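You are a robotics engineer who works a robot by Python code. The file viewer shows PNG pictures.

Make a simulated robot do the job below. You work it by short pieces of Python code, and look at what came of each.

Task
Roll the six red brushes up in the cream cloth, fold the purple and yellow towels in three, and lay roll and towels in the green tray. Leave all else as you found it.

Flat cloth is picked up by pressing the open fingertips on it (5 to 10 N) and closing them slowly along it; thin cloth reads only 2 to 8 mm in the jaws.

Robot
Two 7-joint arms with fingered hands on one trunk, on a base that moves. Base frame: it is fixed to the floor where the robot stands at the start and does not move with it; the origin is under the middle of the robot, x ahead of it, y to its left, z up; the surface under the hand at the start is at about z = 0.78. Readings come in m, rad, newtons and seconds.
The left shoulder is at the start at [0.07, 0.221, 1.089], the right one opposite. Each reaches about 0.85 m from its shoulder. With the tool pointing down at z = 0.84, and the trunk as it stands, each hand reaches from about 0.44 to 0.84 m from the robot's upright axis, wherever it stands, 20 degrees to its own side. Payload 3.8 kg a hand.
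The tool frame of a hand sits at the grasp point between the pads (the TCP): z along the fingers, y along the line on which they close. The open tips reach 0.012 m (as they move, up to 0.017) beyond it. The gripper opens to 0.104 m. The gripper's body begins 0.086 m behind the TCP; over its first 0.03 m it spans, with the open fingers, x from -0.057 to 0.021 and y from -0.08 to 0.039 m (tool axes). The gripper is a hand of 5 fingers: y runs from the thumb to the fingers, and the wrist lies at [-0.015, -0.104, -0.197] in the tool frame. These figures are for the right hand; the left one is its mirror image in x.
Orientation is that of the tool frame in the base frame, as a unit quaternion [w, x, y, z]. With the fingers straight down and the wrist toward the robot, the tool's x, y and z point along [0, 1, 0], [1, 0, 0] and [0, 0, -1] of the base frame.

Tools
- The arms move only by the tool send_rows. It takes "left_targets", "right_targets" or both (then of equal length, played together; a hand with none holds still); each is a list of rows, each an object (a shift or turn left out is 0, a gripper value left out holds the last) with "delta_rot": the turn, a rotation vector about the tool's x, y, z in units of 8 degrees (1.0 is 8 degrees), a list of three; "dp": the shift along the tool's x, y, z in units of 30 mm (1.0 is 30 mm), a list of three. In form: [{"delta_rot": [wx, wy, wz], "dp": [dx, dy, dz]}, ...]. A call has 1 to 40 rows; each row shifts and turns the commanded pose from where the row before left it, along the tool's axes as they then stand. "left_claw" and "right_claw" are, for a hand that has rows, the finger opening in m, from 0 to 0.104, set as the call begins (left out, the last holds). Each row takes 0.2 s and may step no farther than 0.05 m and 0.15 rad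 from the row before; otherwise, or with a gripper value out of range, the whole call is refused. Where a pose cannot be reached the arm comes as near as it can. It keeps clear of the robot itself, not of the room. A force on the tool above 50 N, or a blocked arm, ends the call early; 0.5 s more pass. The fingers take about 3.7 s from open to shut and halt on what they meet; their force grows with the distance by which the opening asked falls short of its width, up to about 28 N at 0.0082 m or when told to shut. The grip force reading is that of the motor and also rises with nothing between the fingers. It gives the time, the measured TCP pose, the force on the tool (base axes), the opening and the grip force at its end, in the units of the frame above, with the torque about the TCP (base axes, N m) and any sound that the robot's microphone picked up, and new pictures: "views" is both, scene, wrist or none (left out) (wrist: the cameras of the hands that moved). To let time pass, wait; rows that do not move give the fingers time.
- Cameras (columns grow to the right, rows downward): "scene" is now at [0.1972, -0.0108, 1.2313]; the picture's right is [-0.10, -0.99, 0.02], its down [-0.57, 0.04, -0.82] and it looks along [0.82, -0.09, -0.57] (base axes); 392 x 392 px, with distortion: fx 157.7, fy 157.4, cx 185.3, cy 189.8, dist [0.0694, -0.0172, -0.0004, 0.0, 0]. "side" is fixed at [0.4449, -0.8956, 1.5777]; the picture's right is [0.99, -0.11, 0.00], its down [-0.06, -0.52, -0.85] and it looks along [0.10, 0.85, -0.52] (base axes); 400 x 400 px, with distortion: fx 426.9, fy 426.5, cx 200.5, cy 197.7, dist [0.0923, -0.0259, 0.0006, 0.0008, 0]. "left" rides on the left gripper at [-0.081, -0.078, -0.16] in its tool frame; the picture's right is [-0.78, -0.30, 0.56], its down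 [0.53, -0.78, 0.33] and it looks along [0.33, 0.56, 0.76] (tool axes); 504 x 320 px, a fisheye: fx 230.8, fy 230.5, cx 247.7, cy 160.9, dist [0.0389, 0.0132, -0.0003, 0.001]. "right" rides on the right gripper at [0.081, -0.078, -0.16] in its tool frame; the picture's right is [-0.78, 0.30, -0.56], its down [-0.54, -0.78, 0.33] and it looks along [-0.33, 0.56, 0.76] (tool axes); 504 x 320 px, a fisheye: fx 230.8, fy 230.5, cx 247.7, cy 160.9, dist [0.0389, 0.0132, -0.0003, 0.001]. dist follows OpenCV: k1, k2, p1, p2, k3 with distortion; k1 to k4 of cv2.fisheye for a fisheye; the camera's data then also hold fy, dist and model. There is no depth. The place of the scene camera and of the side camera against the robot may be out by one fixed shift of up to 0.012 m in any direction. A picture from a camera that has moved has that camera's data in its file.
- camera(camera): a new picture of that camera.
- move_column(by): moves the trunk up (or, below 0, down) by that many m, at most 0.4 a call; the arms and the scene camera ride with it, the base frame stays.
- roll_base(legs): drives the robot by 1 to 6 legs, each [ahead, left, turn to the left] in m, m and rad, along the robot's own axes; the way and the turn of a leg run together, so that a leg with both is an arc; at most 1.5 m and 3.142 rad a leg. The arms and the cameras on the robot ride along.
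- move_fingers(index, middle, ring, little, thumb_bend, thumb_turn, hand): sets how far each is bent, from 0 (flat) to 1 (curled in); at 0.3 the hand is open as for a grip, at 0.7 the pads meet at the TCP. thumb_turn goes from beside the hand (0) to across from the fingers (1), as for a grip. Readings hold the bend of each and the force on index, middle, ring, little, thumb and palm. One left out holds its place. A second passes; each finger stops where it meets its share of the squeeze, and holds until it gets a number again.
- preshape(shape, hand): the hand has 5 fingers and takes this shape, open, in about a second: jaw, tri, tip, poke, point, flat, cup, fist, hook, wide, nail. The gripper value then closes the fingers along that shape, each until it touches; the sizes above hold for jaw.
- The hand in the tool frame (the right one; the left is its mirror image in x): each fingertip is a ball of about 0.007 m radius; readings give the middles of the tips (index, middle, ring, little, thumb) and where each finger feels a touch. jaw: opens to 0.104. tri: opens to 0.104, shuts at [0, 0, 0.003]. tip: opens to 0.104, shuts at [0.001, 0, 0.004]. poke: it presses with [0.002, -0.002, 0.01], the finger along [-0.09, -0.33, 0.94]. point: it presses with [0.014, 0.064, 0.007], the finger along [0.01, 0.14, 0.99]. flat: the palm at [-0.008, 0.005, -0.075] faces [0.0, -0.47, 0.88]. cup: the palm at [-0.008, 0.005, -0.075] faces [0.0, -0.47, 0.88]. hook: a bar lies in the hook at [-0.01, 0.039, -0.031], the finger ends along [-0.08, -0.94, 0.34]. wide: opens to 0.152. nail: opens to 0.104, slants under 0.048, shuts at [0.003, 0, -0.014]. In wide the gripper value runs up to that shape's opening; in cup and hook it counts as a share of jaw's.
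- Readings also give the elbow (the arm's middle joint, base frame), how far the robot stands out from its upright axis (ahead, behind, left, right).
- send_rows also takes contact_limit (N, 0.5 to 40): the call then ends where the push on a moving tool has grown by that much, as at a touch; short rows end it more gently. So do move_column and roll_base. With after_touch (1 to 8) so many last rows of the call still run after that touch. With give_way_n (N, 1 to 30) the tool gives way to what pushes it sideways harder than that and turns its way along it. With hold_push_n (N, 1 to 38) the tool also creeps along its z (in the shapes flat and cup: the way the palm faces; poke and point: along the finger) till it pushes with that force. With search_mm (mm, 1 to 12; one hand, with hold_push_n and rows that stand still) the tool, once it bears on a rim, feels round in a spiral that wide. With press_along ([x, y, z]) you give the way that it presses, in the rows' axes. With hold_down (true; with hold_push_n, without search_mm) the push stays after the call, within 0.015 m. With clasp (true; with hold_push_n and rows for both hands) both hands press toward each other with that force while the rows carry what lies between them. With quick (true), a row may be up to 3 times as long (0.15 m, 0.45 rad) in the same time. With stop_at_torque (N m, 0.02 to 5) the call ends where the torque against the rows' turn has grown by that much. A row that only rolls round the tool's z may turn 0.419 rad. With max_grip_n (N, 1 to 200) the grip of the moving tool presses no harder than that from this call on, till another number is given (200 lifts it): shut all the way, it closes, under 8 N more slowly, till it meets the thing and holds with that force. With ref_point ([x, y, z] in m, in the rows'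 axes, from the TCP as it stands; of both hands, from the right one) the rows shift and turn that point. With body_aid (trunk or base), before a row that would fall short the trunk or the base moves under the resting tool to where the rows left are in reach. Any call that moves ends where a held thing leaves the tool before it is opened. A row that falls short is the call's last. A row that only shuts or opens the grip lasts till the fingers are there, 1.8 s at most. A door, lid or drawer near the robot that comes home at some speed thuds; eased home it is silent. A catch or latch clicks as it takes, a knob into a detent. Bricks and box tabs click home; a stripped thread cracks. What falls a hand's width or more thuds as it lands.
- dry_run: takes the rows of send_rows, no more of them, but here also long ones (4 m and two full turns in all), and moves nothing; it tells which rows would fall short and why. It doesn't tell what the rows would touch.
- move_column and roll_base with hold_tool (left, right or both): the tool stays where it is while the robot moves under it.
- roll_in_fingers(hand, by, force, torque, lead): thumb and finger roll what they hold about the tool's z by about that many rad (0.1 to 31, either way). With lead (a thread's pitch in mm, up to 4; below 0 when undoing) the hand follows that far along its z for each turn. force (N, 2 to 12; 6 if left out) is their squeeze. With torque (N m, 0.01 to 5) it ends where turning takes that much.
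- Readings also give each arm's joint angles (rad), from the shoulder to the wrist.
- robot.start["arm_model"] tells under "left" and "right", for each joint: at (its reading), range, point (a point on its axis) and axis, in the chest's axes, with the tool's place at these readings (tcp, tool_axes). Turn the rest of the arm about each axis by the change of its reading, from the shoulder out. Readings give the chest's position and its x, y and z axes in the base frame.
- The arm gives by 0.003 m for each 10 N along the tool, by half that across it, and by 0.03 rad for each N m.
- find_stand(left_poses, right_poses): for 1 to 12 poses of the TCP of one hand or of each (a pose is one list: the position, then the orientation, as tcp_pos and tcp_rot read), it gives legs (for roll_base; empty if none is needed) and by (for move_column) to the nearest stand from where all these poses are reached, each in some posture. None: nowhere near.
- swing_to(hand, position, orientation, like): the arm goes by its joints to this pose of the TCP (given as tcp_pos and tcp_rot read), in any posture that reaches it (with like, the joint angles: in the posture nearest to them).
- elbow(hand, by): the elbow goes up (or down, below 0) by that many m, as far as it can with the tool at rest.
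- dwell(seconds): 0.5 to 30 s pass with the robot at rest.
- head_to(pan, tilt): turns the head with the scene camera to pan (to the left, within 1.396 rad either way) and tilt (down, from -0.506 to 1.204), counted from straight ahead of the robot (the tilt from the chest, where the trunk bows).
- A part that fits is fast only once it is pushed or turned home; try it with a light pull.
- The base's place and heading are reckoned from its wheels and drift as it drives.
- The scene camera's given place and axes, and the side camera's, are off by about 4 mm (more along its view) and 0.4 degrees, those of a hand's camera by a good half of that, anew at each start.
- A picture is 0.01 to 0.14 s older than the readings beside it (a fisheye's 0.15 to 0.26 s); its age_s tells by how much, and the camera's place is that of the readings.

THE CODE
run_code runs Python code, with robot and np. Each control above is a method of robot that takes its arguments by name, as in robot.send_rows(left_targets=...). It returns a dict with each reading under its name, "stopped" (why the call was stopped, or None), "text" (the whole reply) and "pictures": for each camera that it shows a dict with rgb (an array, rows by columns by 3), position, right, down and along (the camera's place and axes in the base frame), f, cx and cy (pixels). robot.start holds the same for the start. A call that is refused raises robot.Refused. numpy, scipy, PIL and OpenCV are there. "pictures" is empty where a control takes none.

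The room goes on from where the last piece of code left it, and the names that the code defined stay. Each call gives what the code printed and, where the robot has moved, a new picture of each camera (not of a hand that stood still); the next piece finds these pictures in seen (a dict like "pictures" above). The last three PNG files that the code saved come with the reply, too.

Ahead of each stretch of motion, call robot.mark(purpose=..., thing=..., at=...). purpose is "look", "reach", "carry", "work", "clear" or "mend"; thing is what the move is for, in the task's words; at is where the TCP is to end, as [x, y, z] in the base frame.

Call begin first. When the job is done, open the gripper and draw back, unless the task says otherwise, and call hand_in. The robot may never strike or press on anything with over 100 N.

Request:
begin()

```text
The code runs in /workdir/runs/start0.
t: 0.0
left_tcp_pos: [0.6044, 0.0852, 1.32]
left_tcp_rot: [0.004, 0.705, 0.709, 0.0]
left_force: [0.0, 0.0, 0.0]
left_torque: [0.0, 0.0, 0.0]
left_finger_gap: 0.1035
left_grasp_force: 0.1
left_shape: jaw
left_bend: [0.3, 0.3, 0.3, 0.3, 0.3, 0.97]
left_finger forces: [0.1, 0.0, 0.0, 0.0, 0.1, 0.1]
left_fingertips: [[-0.0055, 0.0581, 0.0033], [0.0118, 0.0595, 0.004], [0.0279, 0.0598, 0.0001], [0.0429, 0.0576, -0.0196], [0.0006, -0.0587, 0.0023]]
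left_joint angles: [2.546, 0.037, -1.491, 0.443, 1.545, -1.71, 0.415]
left_elbow: [0.2789, 0.203, 1.2931]
right_tcp_pos: [0.4006, -0.2931, 1.3546]
right_tcp_rot: [0.004, 0.707, 0.708, -0.002]
right_force: [0.0, 0.0, 0.0]
right_torque: [0.0, 0.0, 0.0]
right_finger_gap: 0.1037
right_grasp_force: 0.1
right_shape: jaw
right_bend: [0.3, 0.3, 0.3, 0.3, 0.3, 0.97]
right_finger forces: [0.0, 0.1, 0.0, 0.0, 0.1, 0.1]
right_fingertips: [[0.0058, 0.058, 0.0032], [-0.0112, 0.0592, 0.0046], [-0.0285, 0.0588, -0.0001], [-0.0434, 0.0576, -0.0192], [-0.001, -0.06, 0.0013]]
right_joint angles: [0.279, 2.431, 0.724, 1.344, -0.894, 1.669, -2.798]
right_elbow: [0.076, -0.3969, 1.324]
trunk travel left (down, up): [-0.173, 0.284]
robot x, y, heading: [0.002, -0.0024, 0.004]
stands out: [0.68, 0.32, 0.29, 0.48]
chest position: [0.0308, -0.0001, 1.0966]
chest axes: [[0.9778, 0.0, -0.2094], [0.0, 1.0, 0.0001], [0.2094, -0.0001, 0.9778]]
head pan, tilt: [-0.103, 0.394]
at 0 s; pictures: scene, right, left, side
```

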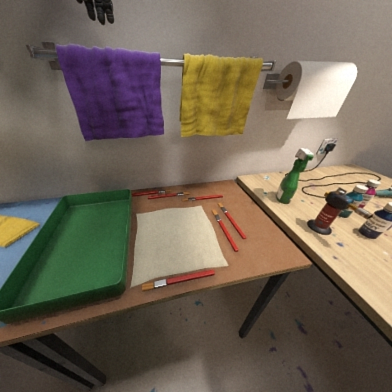

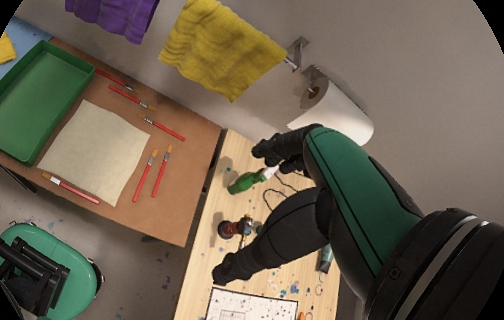

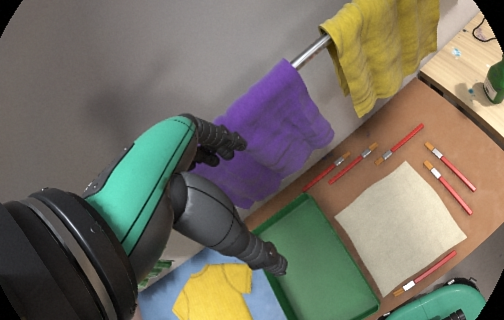

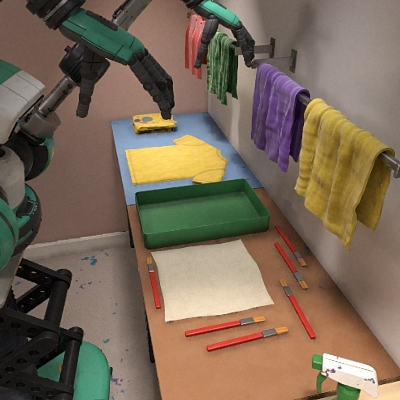

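```python
import cv2, numpy as np
from PIL import Image
print(robot.start.keys())
for k,v in robot.start['pictures'].items():
    print(k,{a:(b if a!='rgb' else b.shape) for a,b in v.items()})
def save(p,name,s=3,crop=None):
    im=p['rgb'] if isinstance(p,dict) else p
    if crop: im=im[crop[1]:crop[3],crop[0]:crop[2]]
    Image.fromarray(cv2.resize(im,None,fx=s,fy=s,interpolation=cv2.INTER_CUBIC)).save(name)
P0=robot.start['pictures']
save(P0['scene'],'a.png');save(P0['side'],'b.png');save(P0['left'],'c.png')
print(robot.start['arm_model'])
print([x for x in dir(robot) if not x.startswith('_')])
```

```text
dict_keys(['stopped', 'text', 't', 'left_tcp_pos', 'left_tcp_rot', 'left_force', 'left_torque', 'left_finger_gap', 'left_grasp_force', 'left_shape', 'left_bend', 'left_finger forces', 'left_fingertips', 'left_joint angles', 'left_elbow', 'right_tcp_pos', 'right_tcp_rot', 'right_force', 'right_torque', 'right_finger_gap', 'right_grasp_force', 'right_shape', 'right_bend', 'right_finger forces', 'right_fingertips', 'right_joint angles', 'right_elbow', 'trunk travel left (down, up)', 'robot x, y, heading', 'stands out', 'chest position', 'chest axes', 'head pan, tilt', 'pictures', 'arm_model'])
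scene {'position': array([ 0.1972, -0.0108,  1.2313]), 'right': array([-0.0998, -0.9948,  0.0213]), 'down': array([-0.5671,  0.0393, -0.8227]), 'along': array([ 0.8176, -0.0942, -0.568 ]), 'f': 157.7, 'cx': 185.3, 'cy': 189.8, 'fy': 157.4, 'dist': array([ 0.0694, -0.0172, -0.0004,  0.    ,  0.    ]), 'model': 'radial', 'age_s': 0.11, 'rgb': (392, 392, 3)}
right {'position': array([ 0.3225, -0.2114,  1.513 ]), 'right': array([ 0.2964, -0.7703,  0.5647]), 'down': array([-0.776 , -0.5388, -0.3278]), 'along': array([ 0.5568, -0.341 , -0.7575]), 'f': 230.8, 'cx': 247.7, 'cy': 160.9, 'fy': 230.5, 'dist': array([ 0.0389,  0.0132, -0.0003,  0.001 ]), 'model': 'fisheye', 'age_s': 0.215, 'rgb': (320, 504, 3)}
left {'position': array([0.5259, 0.0054, 1.4796]), 'right': array([-0.2904, -0.7805, -0.5536]), 'down': array([-0.7778,  0.5295, -0.3386]), 'along': array([ 0.5574,  0.3322, -0.7609]), 'f': 230.8, 'cx': 247.7, 'cy': 160.9, 'fy': 230.5, 'dist': array([ 0.0389,  0.0132, -0.0003,  0.001 ]), 'model': 'fisheye', 'age_s': 0.167, 'rgb': (320, 504, 3)}
side {'position': array([ 0.4449, -0.8956,  1.5777]), 'right': array([ 0.9934, -0.1148,  0.    ]), 'down': array([-0.0601, -0.5197, -0.8522]), 'along': array([ 0.0978,  0.8466, -0.5232]), 'f': 426.9, 'cx': 200.5, 'cy': 197.7, 'fy': 426.5, 'dist': array([ 0.0923, -0.0259,  0.0006,  0.0008,  0.    ]), 'model': 'radial', 'age_s': 0.115, 'rgb': (400, 400, 3)}
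{'left': {'at': [2.54713, 0.03752, -1.48999, 0.44296, 1.54392, -1.71077, 0.41574], 'range': [[-1.15192, 2.96706], [-0.40143, 2.56563], [-2.56563, 2.56563], [0.03491, 2.51327], [-2.86234, 2.86234], [-2.00713, 2.00713], [-3.00197, 3.00197]], 'point': [[0.0397, 0.1522, 0.0002], [0.0397, 0.2212, 0.0002], [0.0887, 0.2245, 0.0727], [0.2017, 0.2027, 0.2442], [0.261, 0.1885, 0.3346], [0.3693, 0.1009, 0.5088], [0.4111, 0.1008, 0.473]], 'axis': [[0.0, -1.0, 0.0001], [-0.8286, 0.0, 0.5598], [-0.5595, -0.0376, -0.828], [0.8276, -0.0807, -0.5555], [-0.4857, 0.393, -0.7808], [-0.259, -0.9178, -0.3009], [-0.759, 0.0007, 0.6511]], 'slides': [False, False, False, False, False, False, False], 'tcp': [0.5137, 0.0855, 0.3386], 'tool_axes': [[-0.0044, 1.0, -0.0062], [0.9768, 0.0057, 0.2142], [0.2143, -0.0051, -0.9768]]}, 'right': {'at': [0.27855, 2.43089, 0.72466, 1.3439, -0.89291, 1.66836, -2.79794], 'range': [[-1.15192, 2.96706], [-0.40143, 2.56563], [-2.56563, 2.56563], [0.03491, 2.51327], [-2.86234, 2.86234], [-2.00713, 2.00713], [-3.00197, 3.00197]], 'point': [[0.0397, -0.152, 0.0002], [0.0397, -0.221, 0.0002], [0.0214, -0.2782, 0.0641], [-0.0035, -0.3967, 0.2314], [0.043, -0.3828, 0.329], [0.1631, -0.3064, 0.5007], [0.2048, -0.3067, 0.4648]], 'axis': [[0.0, -1.0, 0.0001], [-0.9614, 0.0, -0.2752], [-0.2086, -0.6523, 0.7287], [-0.7717, 0.5675, 0.2872], [0.5385, 0.3427, 0.7698], [-0.2203, 0.939, -0.2639], [0.7569, -0.006, -0.6535]], 'slides': [False, False, False, False, False, False, False], 'tcp': [0.3069, -0.293, 0.3299], 'tool_axes': [[-0.0001, 1.0, -0.0094], [0.9774, 0.0021, 0.2112], [0.2112, -0.0092, -0.9774]]}}
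['Refused', 'start']
at 0 s; pictures: a.png, b.png, c.png
```

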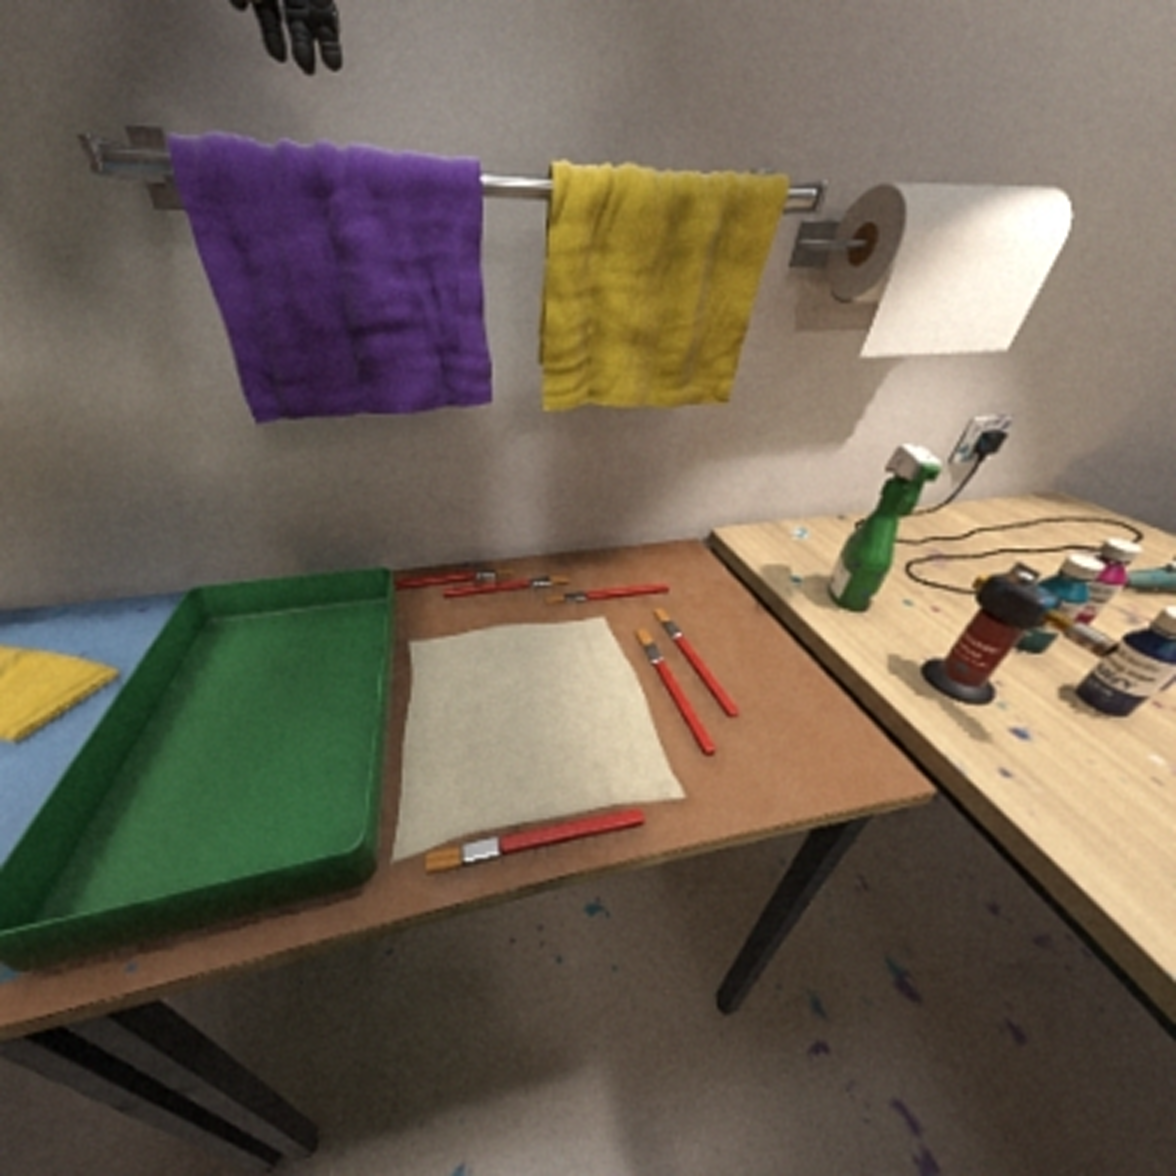

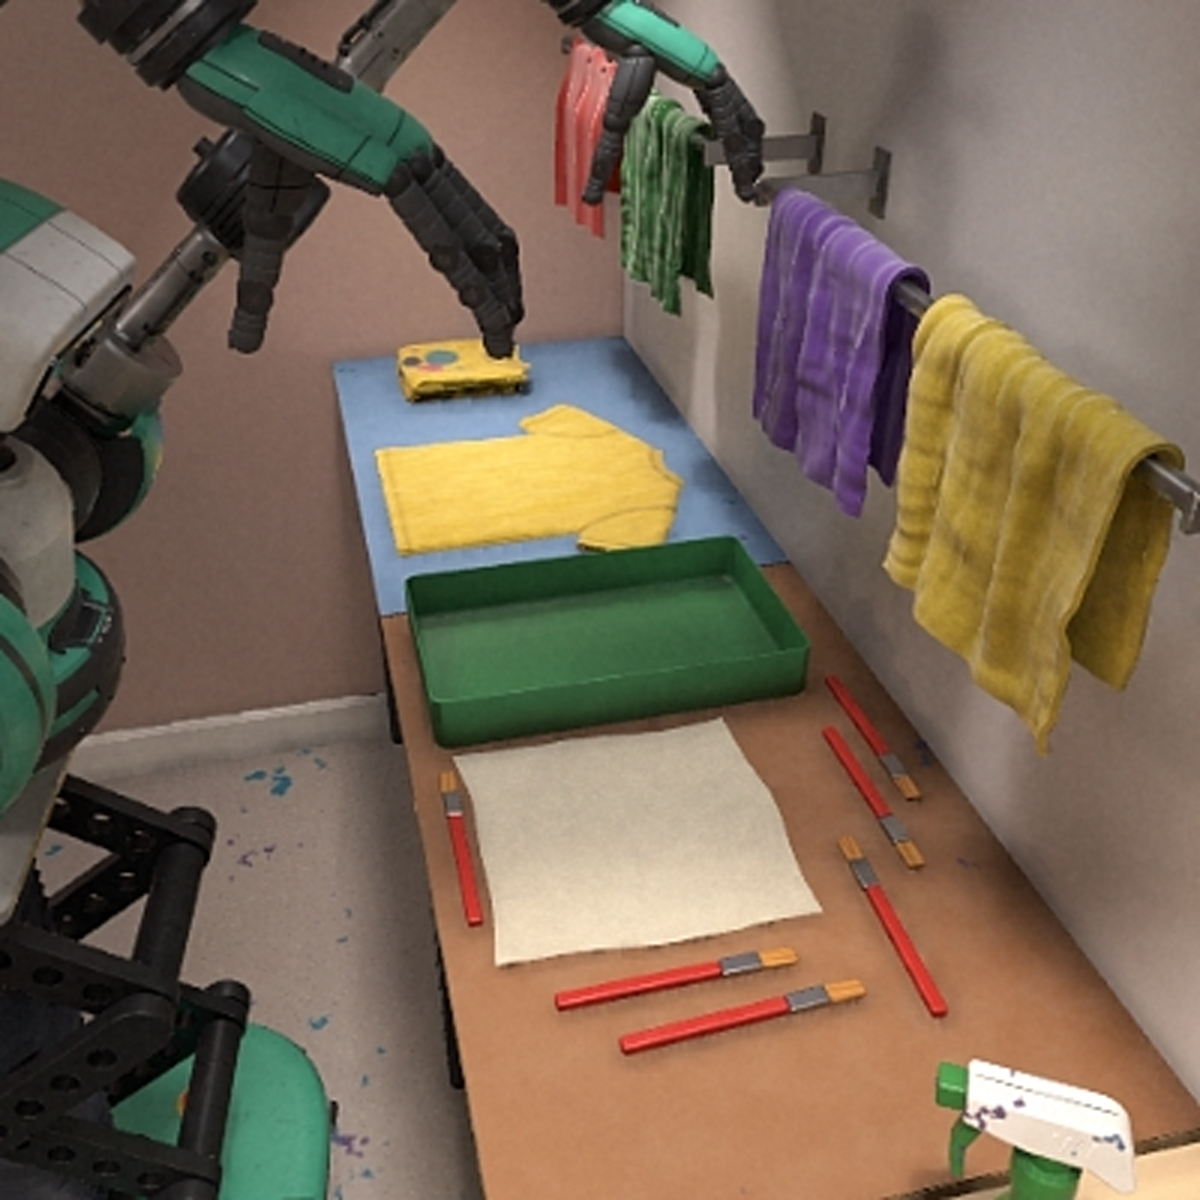

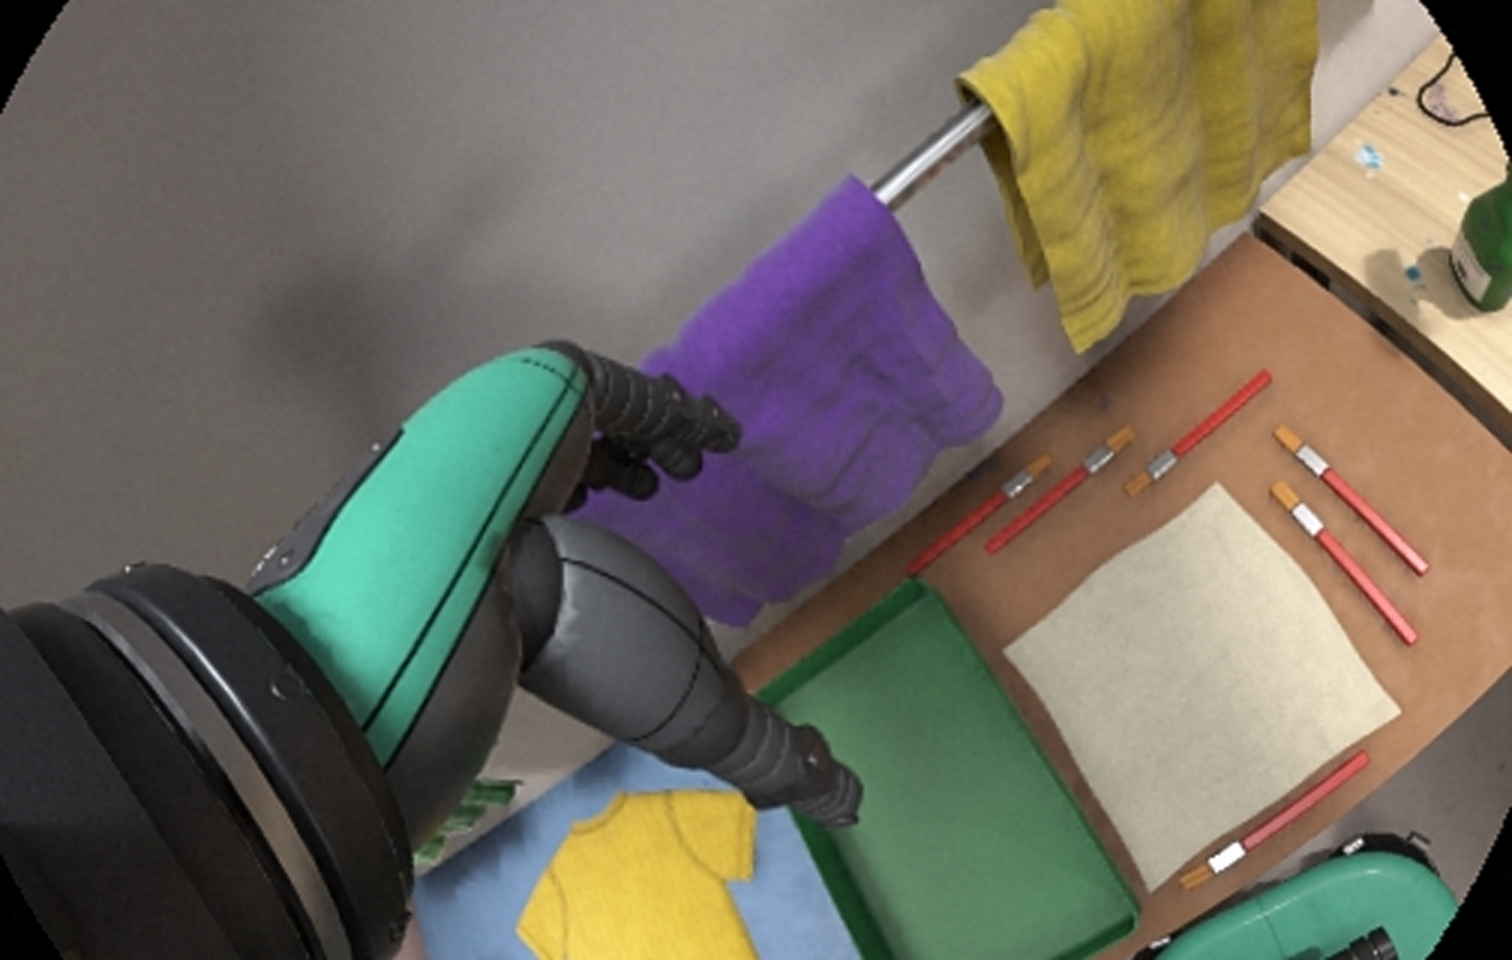

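```python
import time
from scipy.spatial.transform import Rotation as Rot
def Kd(p):
    return np.array([[p['f'],0,p['cx']],[0,p.get('fy',p['f']),p['cy']],[0,0,1.]]), np.array(p['dist'],float)
def Rc(p): return np.array([p['right'],p['down'],p['along']])
def proj(p,X):
    X=np.atleast_2d(np.array(X,float)); C=(X-p['position'])@Rc(p).T
    K,d=Kd(p)
    if p['model']=='fisheye':
        r=np.hypot(C[:,0],C[:,1]); th=np.arctan2(r,C[:,2])
        thd=th*(1+d[0]*th**2+d[1]*th**4+d[2]*th**6+d[3]*th**8)
        s=thd/np.maximum(r,1e-9)
        return np.c_[K[0,0]*C[:,0]*s+K[0,2],K[1,1]*C[:,1]*s+K[1,2]]
    x=C[:,0]/C[:,2];y=C[:,1]/C[:,2];r2=x*x+y*y
    rad=1+d[0]*r2+d[1]*r2**2+d[4]*r2**3
    xd=x*rad+2*d[2]*x*y+d[3]*(r2+2*x*x); yd=y*rad+d[2]*(r2+2*y*y)+2*d[3]*x*y
    u=np.c_[K[0,0]*xd+K[0,2],K[1,1]*yd+K[1,2]]
    u[(C[:,2]<=0.02)|(r2>3.2)]=-1000
    return u
def ray(p,uv):
    K,d=Kd(p); uv=np.array(uv,float).reshape(1,1,2)
    if p['model']=='fisheye':
        x=(uv[0,0,0]-K[0,2])/K[0,0];y=(uv[0,0,1]-K[1,2])/K[1,1];thd=np.hypot(x,y);th=thd
        for i in range(30): th=thd/(1+d[0]*th**2+d[1]*th**4+d[2]*th**6+d[3]*th**8)
        v=np.array([np.sin(th)*x/max(thd,1e-9),np.sin(th)*y/max(thd,1e-9),np.cos(th)])
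    else:
        n=cv2.undistortPointsIter(uv,K,d,None,None,(cv2.TERM_CRITERIA_COUNT,100,1e-9))[0,0]; v=np.array([n[0],n[1],1.])
    v=Rc(p).T@v; return v/np.linalg.norm(v)
def onz(p,uv,z=0.78):
    v=ray(p,uv); return p['position']+v*(z-p['position'][2])/v[2]
def tri(obs):
    A=np.zeros((3,3));b=np.zeros(3)
    for p,uv in obs:
        v=ray(p,uv);M=np.eye(3)-np.outer(v,v);A+=M;b+=M@p['position']
    X=np.linalg.solve(A,b)
    return X.round(4),[round(float(np.linalg.norm(np.cross(X-p['position'],ray(p,uv)))),4) for p,uv in obs]
def u3(x,y,s=3,o=(0,0)): return ((x+.5)/s-.5+o[0],(y+.5)/s-.5+o[1])
def top(p,z=0.78,xr=(0.35,1.0),yr=(-0.5,0.5),res=0.001,grid=0.05):
    xs=np.arange(xr[1],xr[0],-res);ys=np.arange(yr[1],yr[0],-res)
    X,Y=np.meshgrid(xs,ys,indexing='ij')
    u=proj(p,np.c_[X.ravel(),Y.ravel(),np.full(X.size,z)]).astype(np.float32)
    im=cv2.remap(p['rgb'],u[:,0].reshape(X.shape),u[:,1].reshape(X.shape),cv2.INTER_CUBIC)
    im=np.ascontiguousarray(im)
    if grid:
        ov=im.copy()
        for x in np.arange(np.ceil(xr[0]/grid-1e-6)*grid,xr[1],grid):
            r=int(round((xr[1]-x)/res));cv2.line(ov,(0,r),(im.shape[1],r),(0,255,255),1)
        for y in np.arange(np.ceil(yr[0]/grid-1e-6)*grid,yr[1],grid):
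            c=int(round((yr[1]-y)/res));cv2.line(ov,(c,0),(c,im.shape[0]),(0,255,255),1)
        im=cv2.addWeighted(ov,0.3,im,0.7,0)
        for x in np.arange(np.ceil(xr[0]/grid-1e-6)*grid,xr[1],grid):
            r=int(round((xr[1]-x)/res));cv2.putText(im,'%.2f'%x,(0,r-2),0,0.4,(255,255,255),1)
        for y in np.arange(np.ceil(yr[0]/grid-1e-6)*grid,yr[1],grid):
            c=int(round((yr[1]-y)/res));cv2.putText(im,'%.2f'%y,(c+1,12),0,0.4,(255,255,255),1)
    return im
S=P0['scene'];D=P0['side'];L=P0['left'];Rr=P0['right']
print('cloth',tri([(S,u3(410,642)),(D,u3(722,718)),(L,u3(1003,651))]))
print(tri([(S,u3(604,617)),(D,u3(822,911)),(L,u3(1218,482))]))
print(tri([(S,u3(685,797)),(D,u3(497,965)),(L,u3(1401,712))]))
print(tri([(S,u3(391,862)),(D,u3(454,757)),(L,u3(1150,892))]))
Image.fromarray(top(D)).save('a.png');Image.fromarray(top(L)).save('b.png');Image.fromarray(top(S)).save('c.png')
```

```text
cloth (array([0.6807, 0.1175, 0.7934]), [0.0097, 0.0037, 0.0104])
(array([ 0.7131, -0.1491,  0.7929]), [0.0099, 0.0024, 0.0106])
(array([ 0.4432, -0.1775,  0.7936]), [0.0098, 0.0025, 0.0106])
(array([0.4113, 0.0893, 0.7925]), [0.011, 0.0032, 0.0112])
at 0 s; pictures: a.png, b.png, c.png
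```

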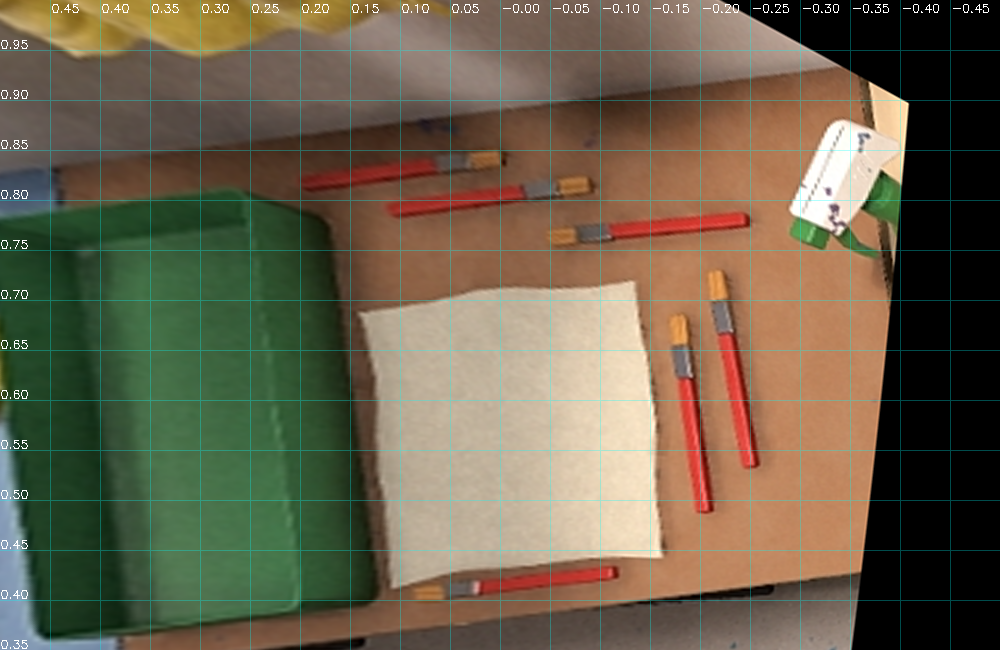

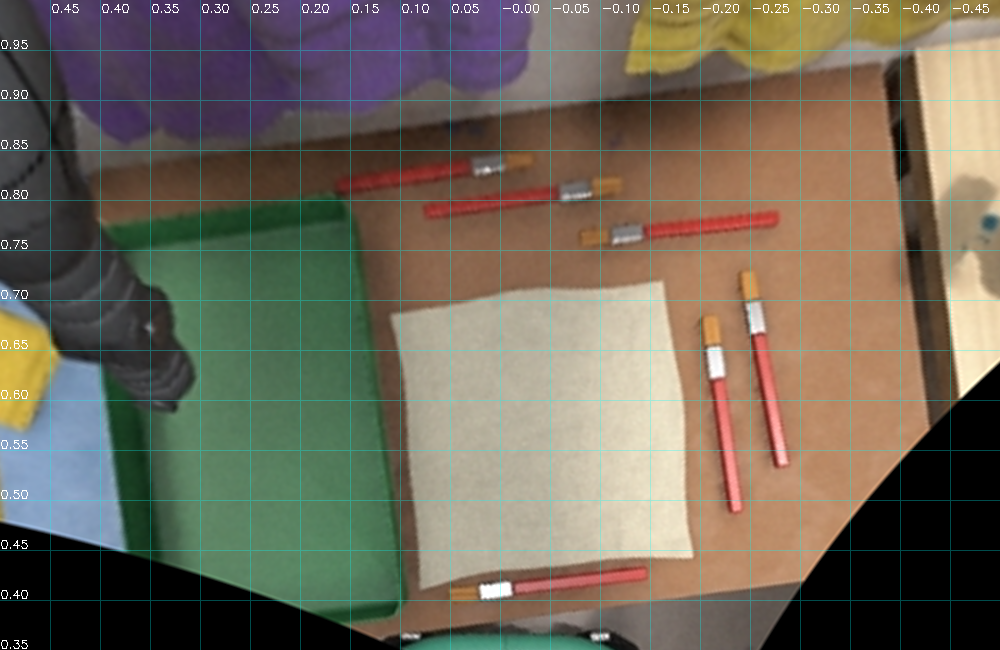

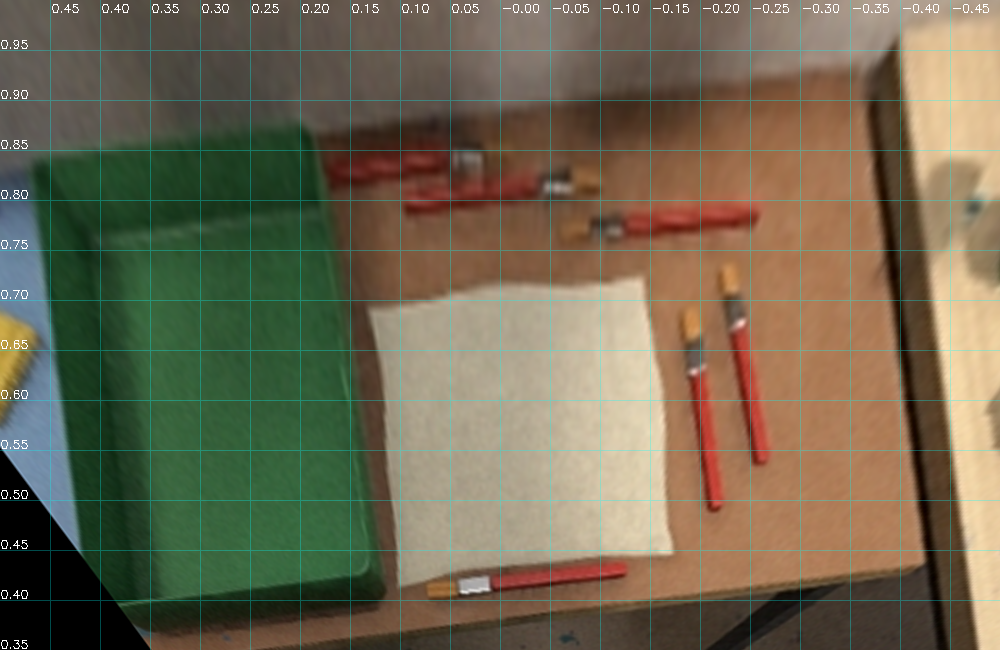

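```python
Image.fromarray(top(Rr)).save('a.png');save(Rr,'b.png',4,(0,0,380,300))
```

```text
at 0 s; pictures: a.png, b.png
```

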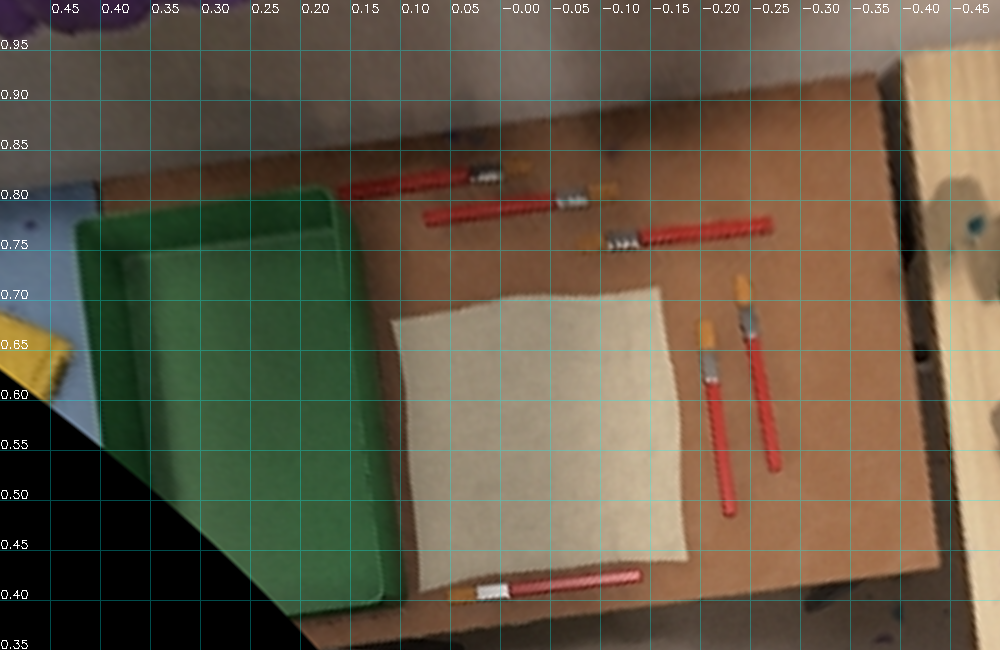

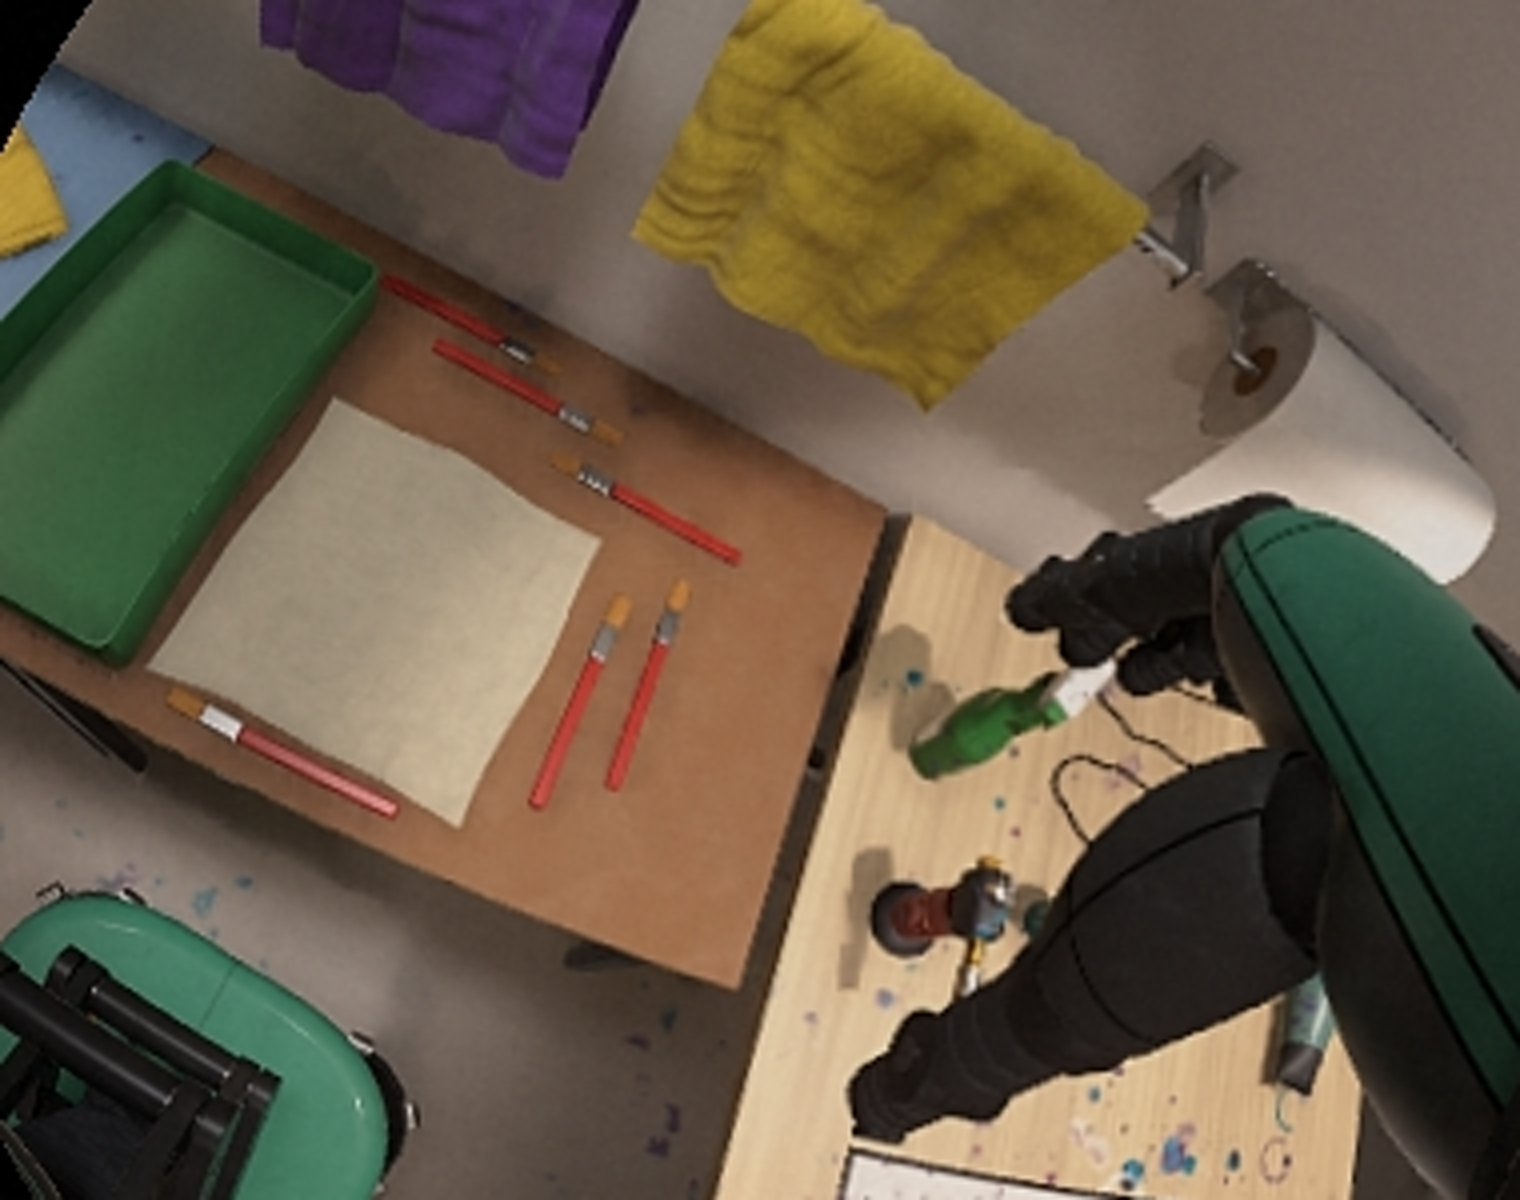

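```python
from scipy.optimize import least_squares
u4=lambda x,y:u3(x,y,4)
obs={
'cFL':dict(S=u3(410,642),D=u3(722,718),L=u3(1003,651),R=u4(335,398)),
'cFR':dict(S=u3(604,617),D=u3(822,911),L=u3(1218,482),R=u4(601,540)),
'cNR':dict(S=u3(685,797),D=u3(497,965),L=u3(1401,712),R=u4(460,828)),
'cNL':dict(S=u3(391,862),D=u3(454,757),L=u3(1150,892),R=u4(146,667)),
'b1':dict(S=u3(643,817),D=u3(476,922),L=u3(1366,757),R=u4(396,811)),
'b2':dict(S=u3(710,751),D=u3(557,1001),L=u3(1413,641),R=u4(537,805)),
'b3':dict(S=u3(734,713),D=u3(622,1046),L=u3(1425,571),R=u4(612,788)),
'b4':dict(S=u3(668,589),D=u3(941,1012),L=u3(1269,375),R=u4(739,559)),
'b5':dict(S=u3(444,594),D=u3(827,730),L=u3(988,548),R=u4(434,345)),
'yBL':dict(S=u3(544,411),D=u3(884,567),L=u3(1080,354),R=u4(633,236)),
'yBR':dict(S=u3(729,402),D=u3(1042,753),L=u3(1311,150),R=u4(927,411)),
'pBR':dict(S=u3(492,402),D=u3(856,516),L=u3(1003,400),R=u4(562,178)),
'pBL':dict(S=u3(255,422),D=u3(753,412),L=u3(748,627),R=u4(262,45)),
'tFR':dict(S=u3(391,570),D=u3(808,646),L=u3(918,578),R=u4(378,266)),
'tFL':dict(S=u3(192,589),D=u3(733,537),R=u4(170,160)),
'tNR':dict(S=u3(361,843),D=u3(435,703),L=u3(1135,915),R=u4(103,648)),
'tNL':dict(D=u3(407,578),S=u3(-22,932)),
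'tabFR':dict(S=u3(705,540),L=u3(1252,235),R=u4(886,512)),
'tabNR':dict(S=u3(934,793),R=u4(739,989)),
}
cams=dict(S=S,D=D,L=L,R=Rr)
def adj(p,d):
    q=dict(p);Rm=Rot.from_rotvec(d[3:]).as_matrix()
    q['position']=p['position']+d[:3]
    for k in('right','down','along'):q[k]=Rm@p[k]
    return q
names=[n for n in obs if n!='tNL']
X0=np.array([tri([(cams[c],uv) for c,uv in obs[n].items()])[0] for n in names])
def res(x):
    cs={c:adj(cams[c],x[6*i:6*i+6]) for i,c in enumerate('SDLR')}
    X=x[24:].reshape(-1,3);r=[]
    for n,P in zip(names,X):
        for c,uv in obs[n].items(): r+=list((proj(cs[c],P)[0]-uv)/0.5)
    for i,(a,b) in enumerate([(.009,.006),(.009,.006),(.003,.005),(.003,.005)]):
        r+=list(x[6*i:6*i+3]/a)+list(x[6*i+3:6*i+6]/b)
    return np.array(r)
sol=least_squares(res,np.r_[np.zeros(24),X0.ravel()],loss='soft_l1')
dC={c:sol.x[6*i:6*i+6] for i,c in enumerate('SDLR')}
print({c:v.round(4) for c,v in dC.items()})
C0={c:adj(cams[c],dC[c]) for c in 'SDLR'}
for n in obs: print(n,tri([(C0[c],uv) for c,uv in obs[n].items()]))
```

```text
{'S': array([ 0.0018, -0.0134, -0.0024, -0.0045, -0.0012,  0.0005]), 'D': array([-0.0004,  0.0002,  0.0001, -0.0089,  0.0014, -0.0003]), 'L': array([-0.0007,  0.001 , -0.0019,  0.0054,  0.0019, -0.0004]), 'R': array([ 0.0005, -0.0001,  0.0023,  0.0065, -0.003 , -0.0008])}
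cFL (array([0.6816, 0.1118, 0.787 ]), [0.0006, 0.0003, 0.0011, 0.0009])
cFR (array([ 0.7127, -0.1551,  0.7887]), [0.0001, 0.0003, 0.0005, 0.0007])
cNR (array([ 0.4423, -0.1838,  0.79  ]), [0.0002, 0.0007, 0.0002, 0.0006])
cNL (array([0.4117, 0.0844, 0.7849]), [0.0009, 0.0014, 0.0016, 0.0004])
b1 (array([ 0.4268, -0.1374,  0.791 ]), [0.001, 0.001, 0.0008, 0.0008])
b2 (array([ 0.4874, -0.2257,  0.7919]), [0.0003, 0.0006, 0.0004, 0.0003])
b3 (array([ 0.5314, -0.2709,  0.7919]), [0.0014, 0.0008, 0.0005, 0.0012])
b4 (array([ 0.7732, -0.2667,  0.7904]), [0.0016, 0.0009, 0.0001, 0.001])
b5 (array([0.781 , 0.0776, 0.7899]), [0.0003, 0.0009, 0.0022, 0.0015])
yBL (array([ 0.7596, -0.0697,  1.0667]), [0.0006, 0.0005, 0.0004, 0.0004])
yBR (array([ 0.7868, -0.3021,  1.0682]), [0.0004, 0.0005, 0.0011, 0.0016])
pBR (array([ 0.7545, -0.0097,  1.0789]), [0.0004, 0.0011, 0.0012, 0.0009])
pBL (array([0.7193, 0.2265, 1.0655]), [0.0011, 0.0026, 0.0009, 0.0018])
tFR (array([0.7746, 0.146 , 0.8438]), [0.003, 0.0006, 0.0012, 0.0033])
tFL (array([0.7457, 0.381 , 0.8409]), [0.0013, 0.0005, 0.0013])
tNR (array([0.4011, 0.0973, 0.8393]), [0.0006, 0.0029, 0.0052, 0.0031])
tNL (array([0.3692, 0.3205, 0.8468]), [0.0008, 0.0008])
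tabFR (array([ 0.9172, -0.3723,  0.7898]), [0.0067, 0.0029, 0.0042])
tabNR (array([ 0.4381, -0.4376,  0.7769]), [0.0004, 0.0004])
at 0 s; pictures: none, as the robot has not moved
```

```python
save(D,'a.png',6,(230,30,400,260));save(S,'b.png',5,(15,20,295,150));save(L,'c.png',5,(180,0,470,220))
```

```text
at 0 s; pictures: a.png, b.png, c.png
```

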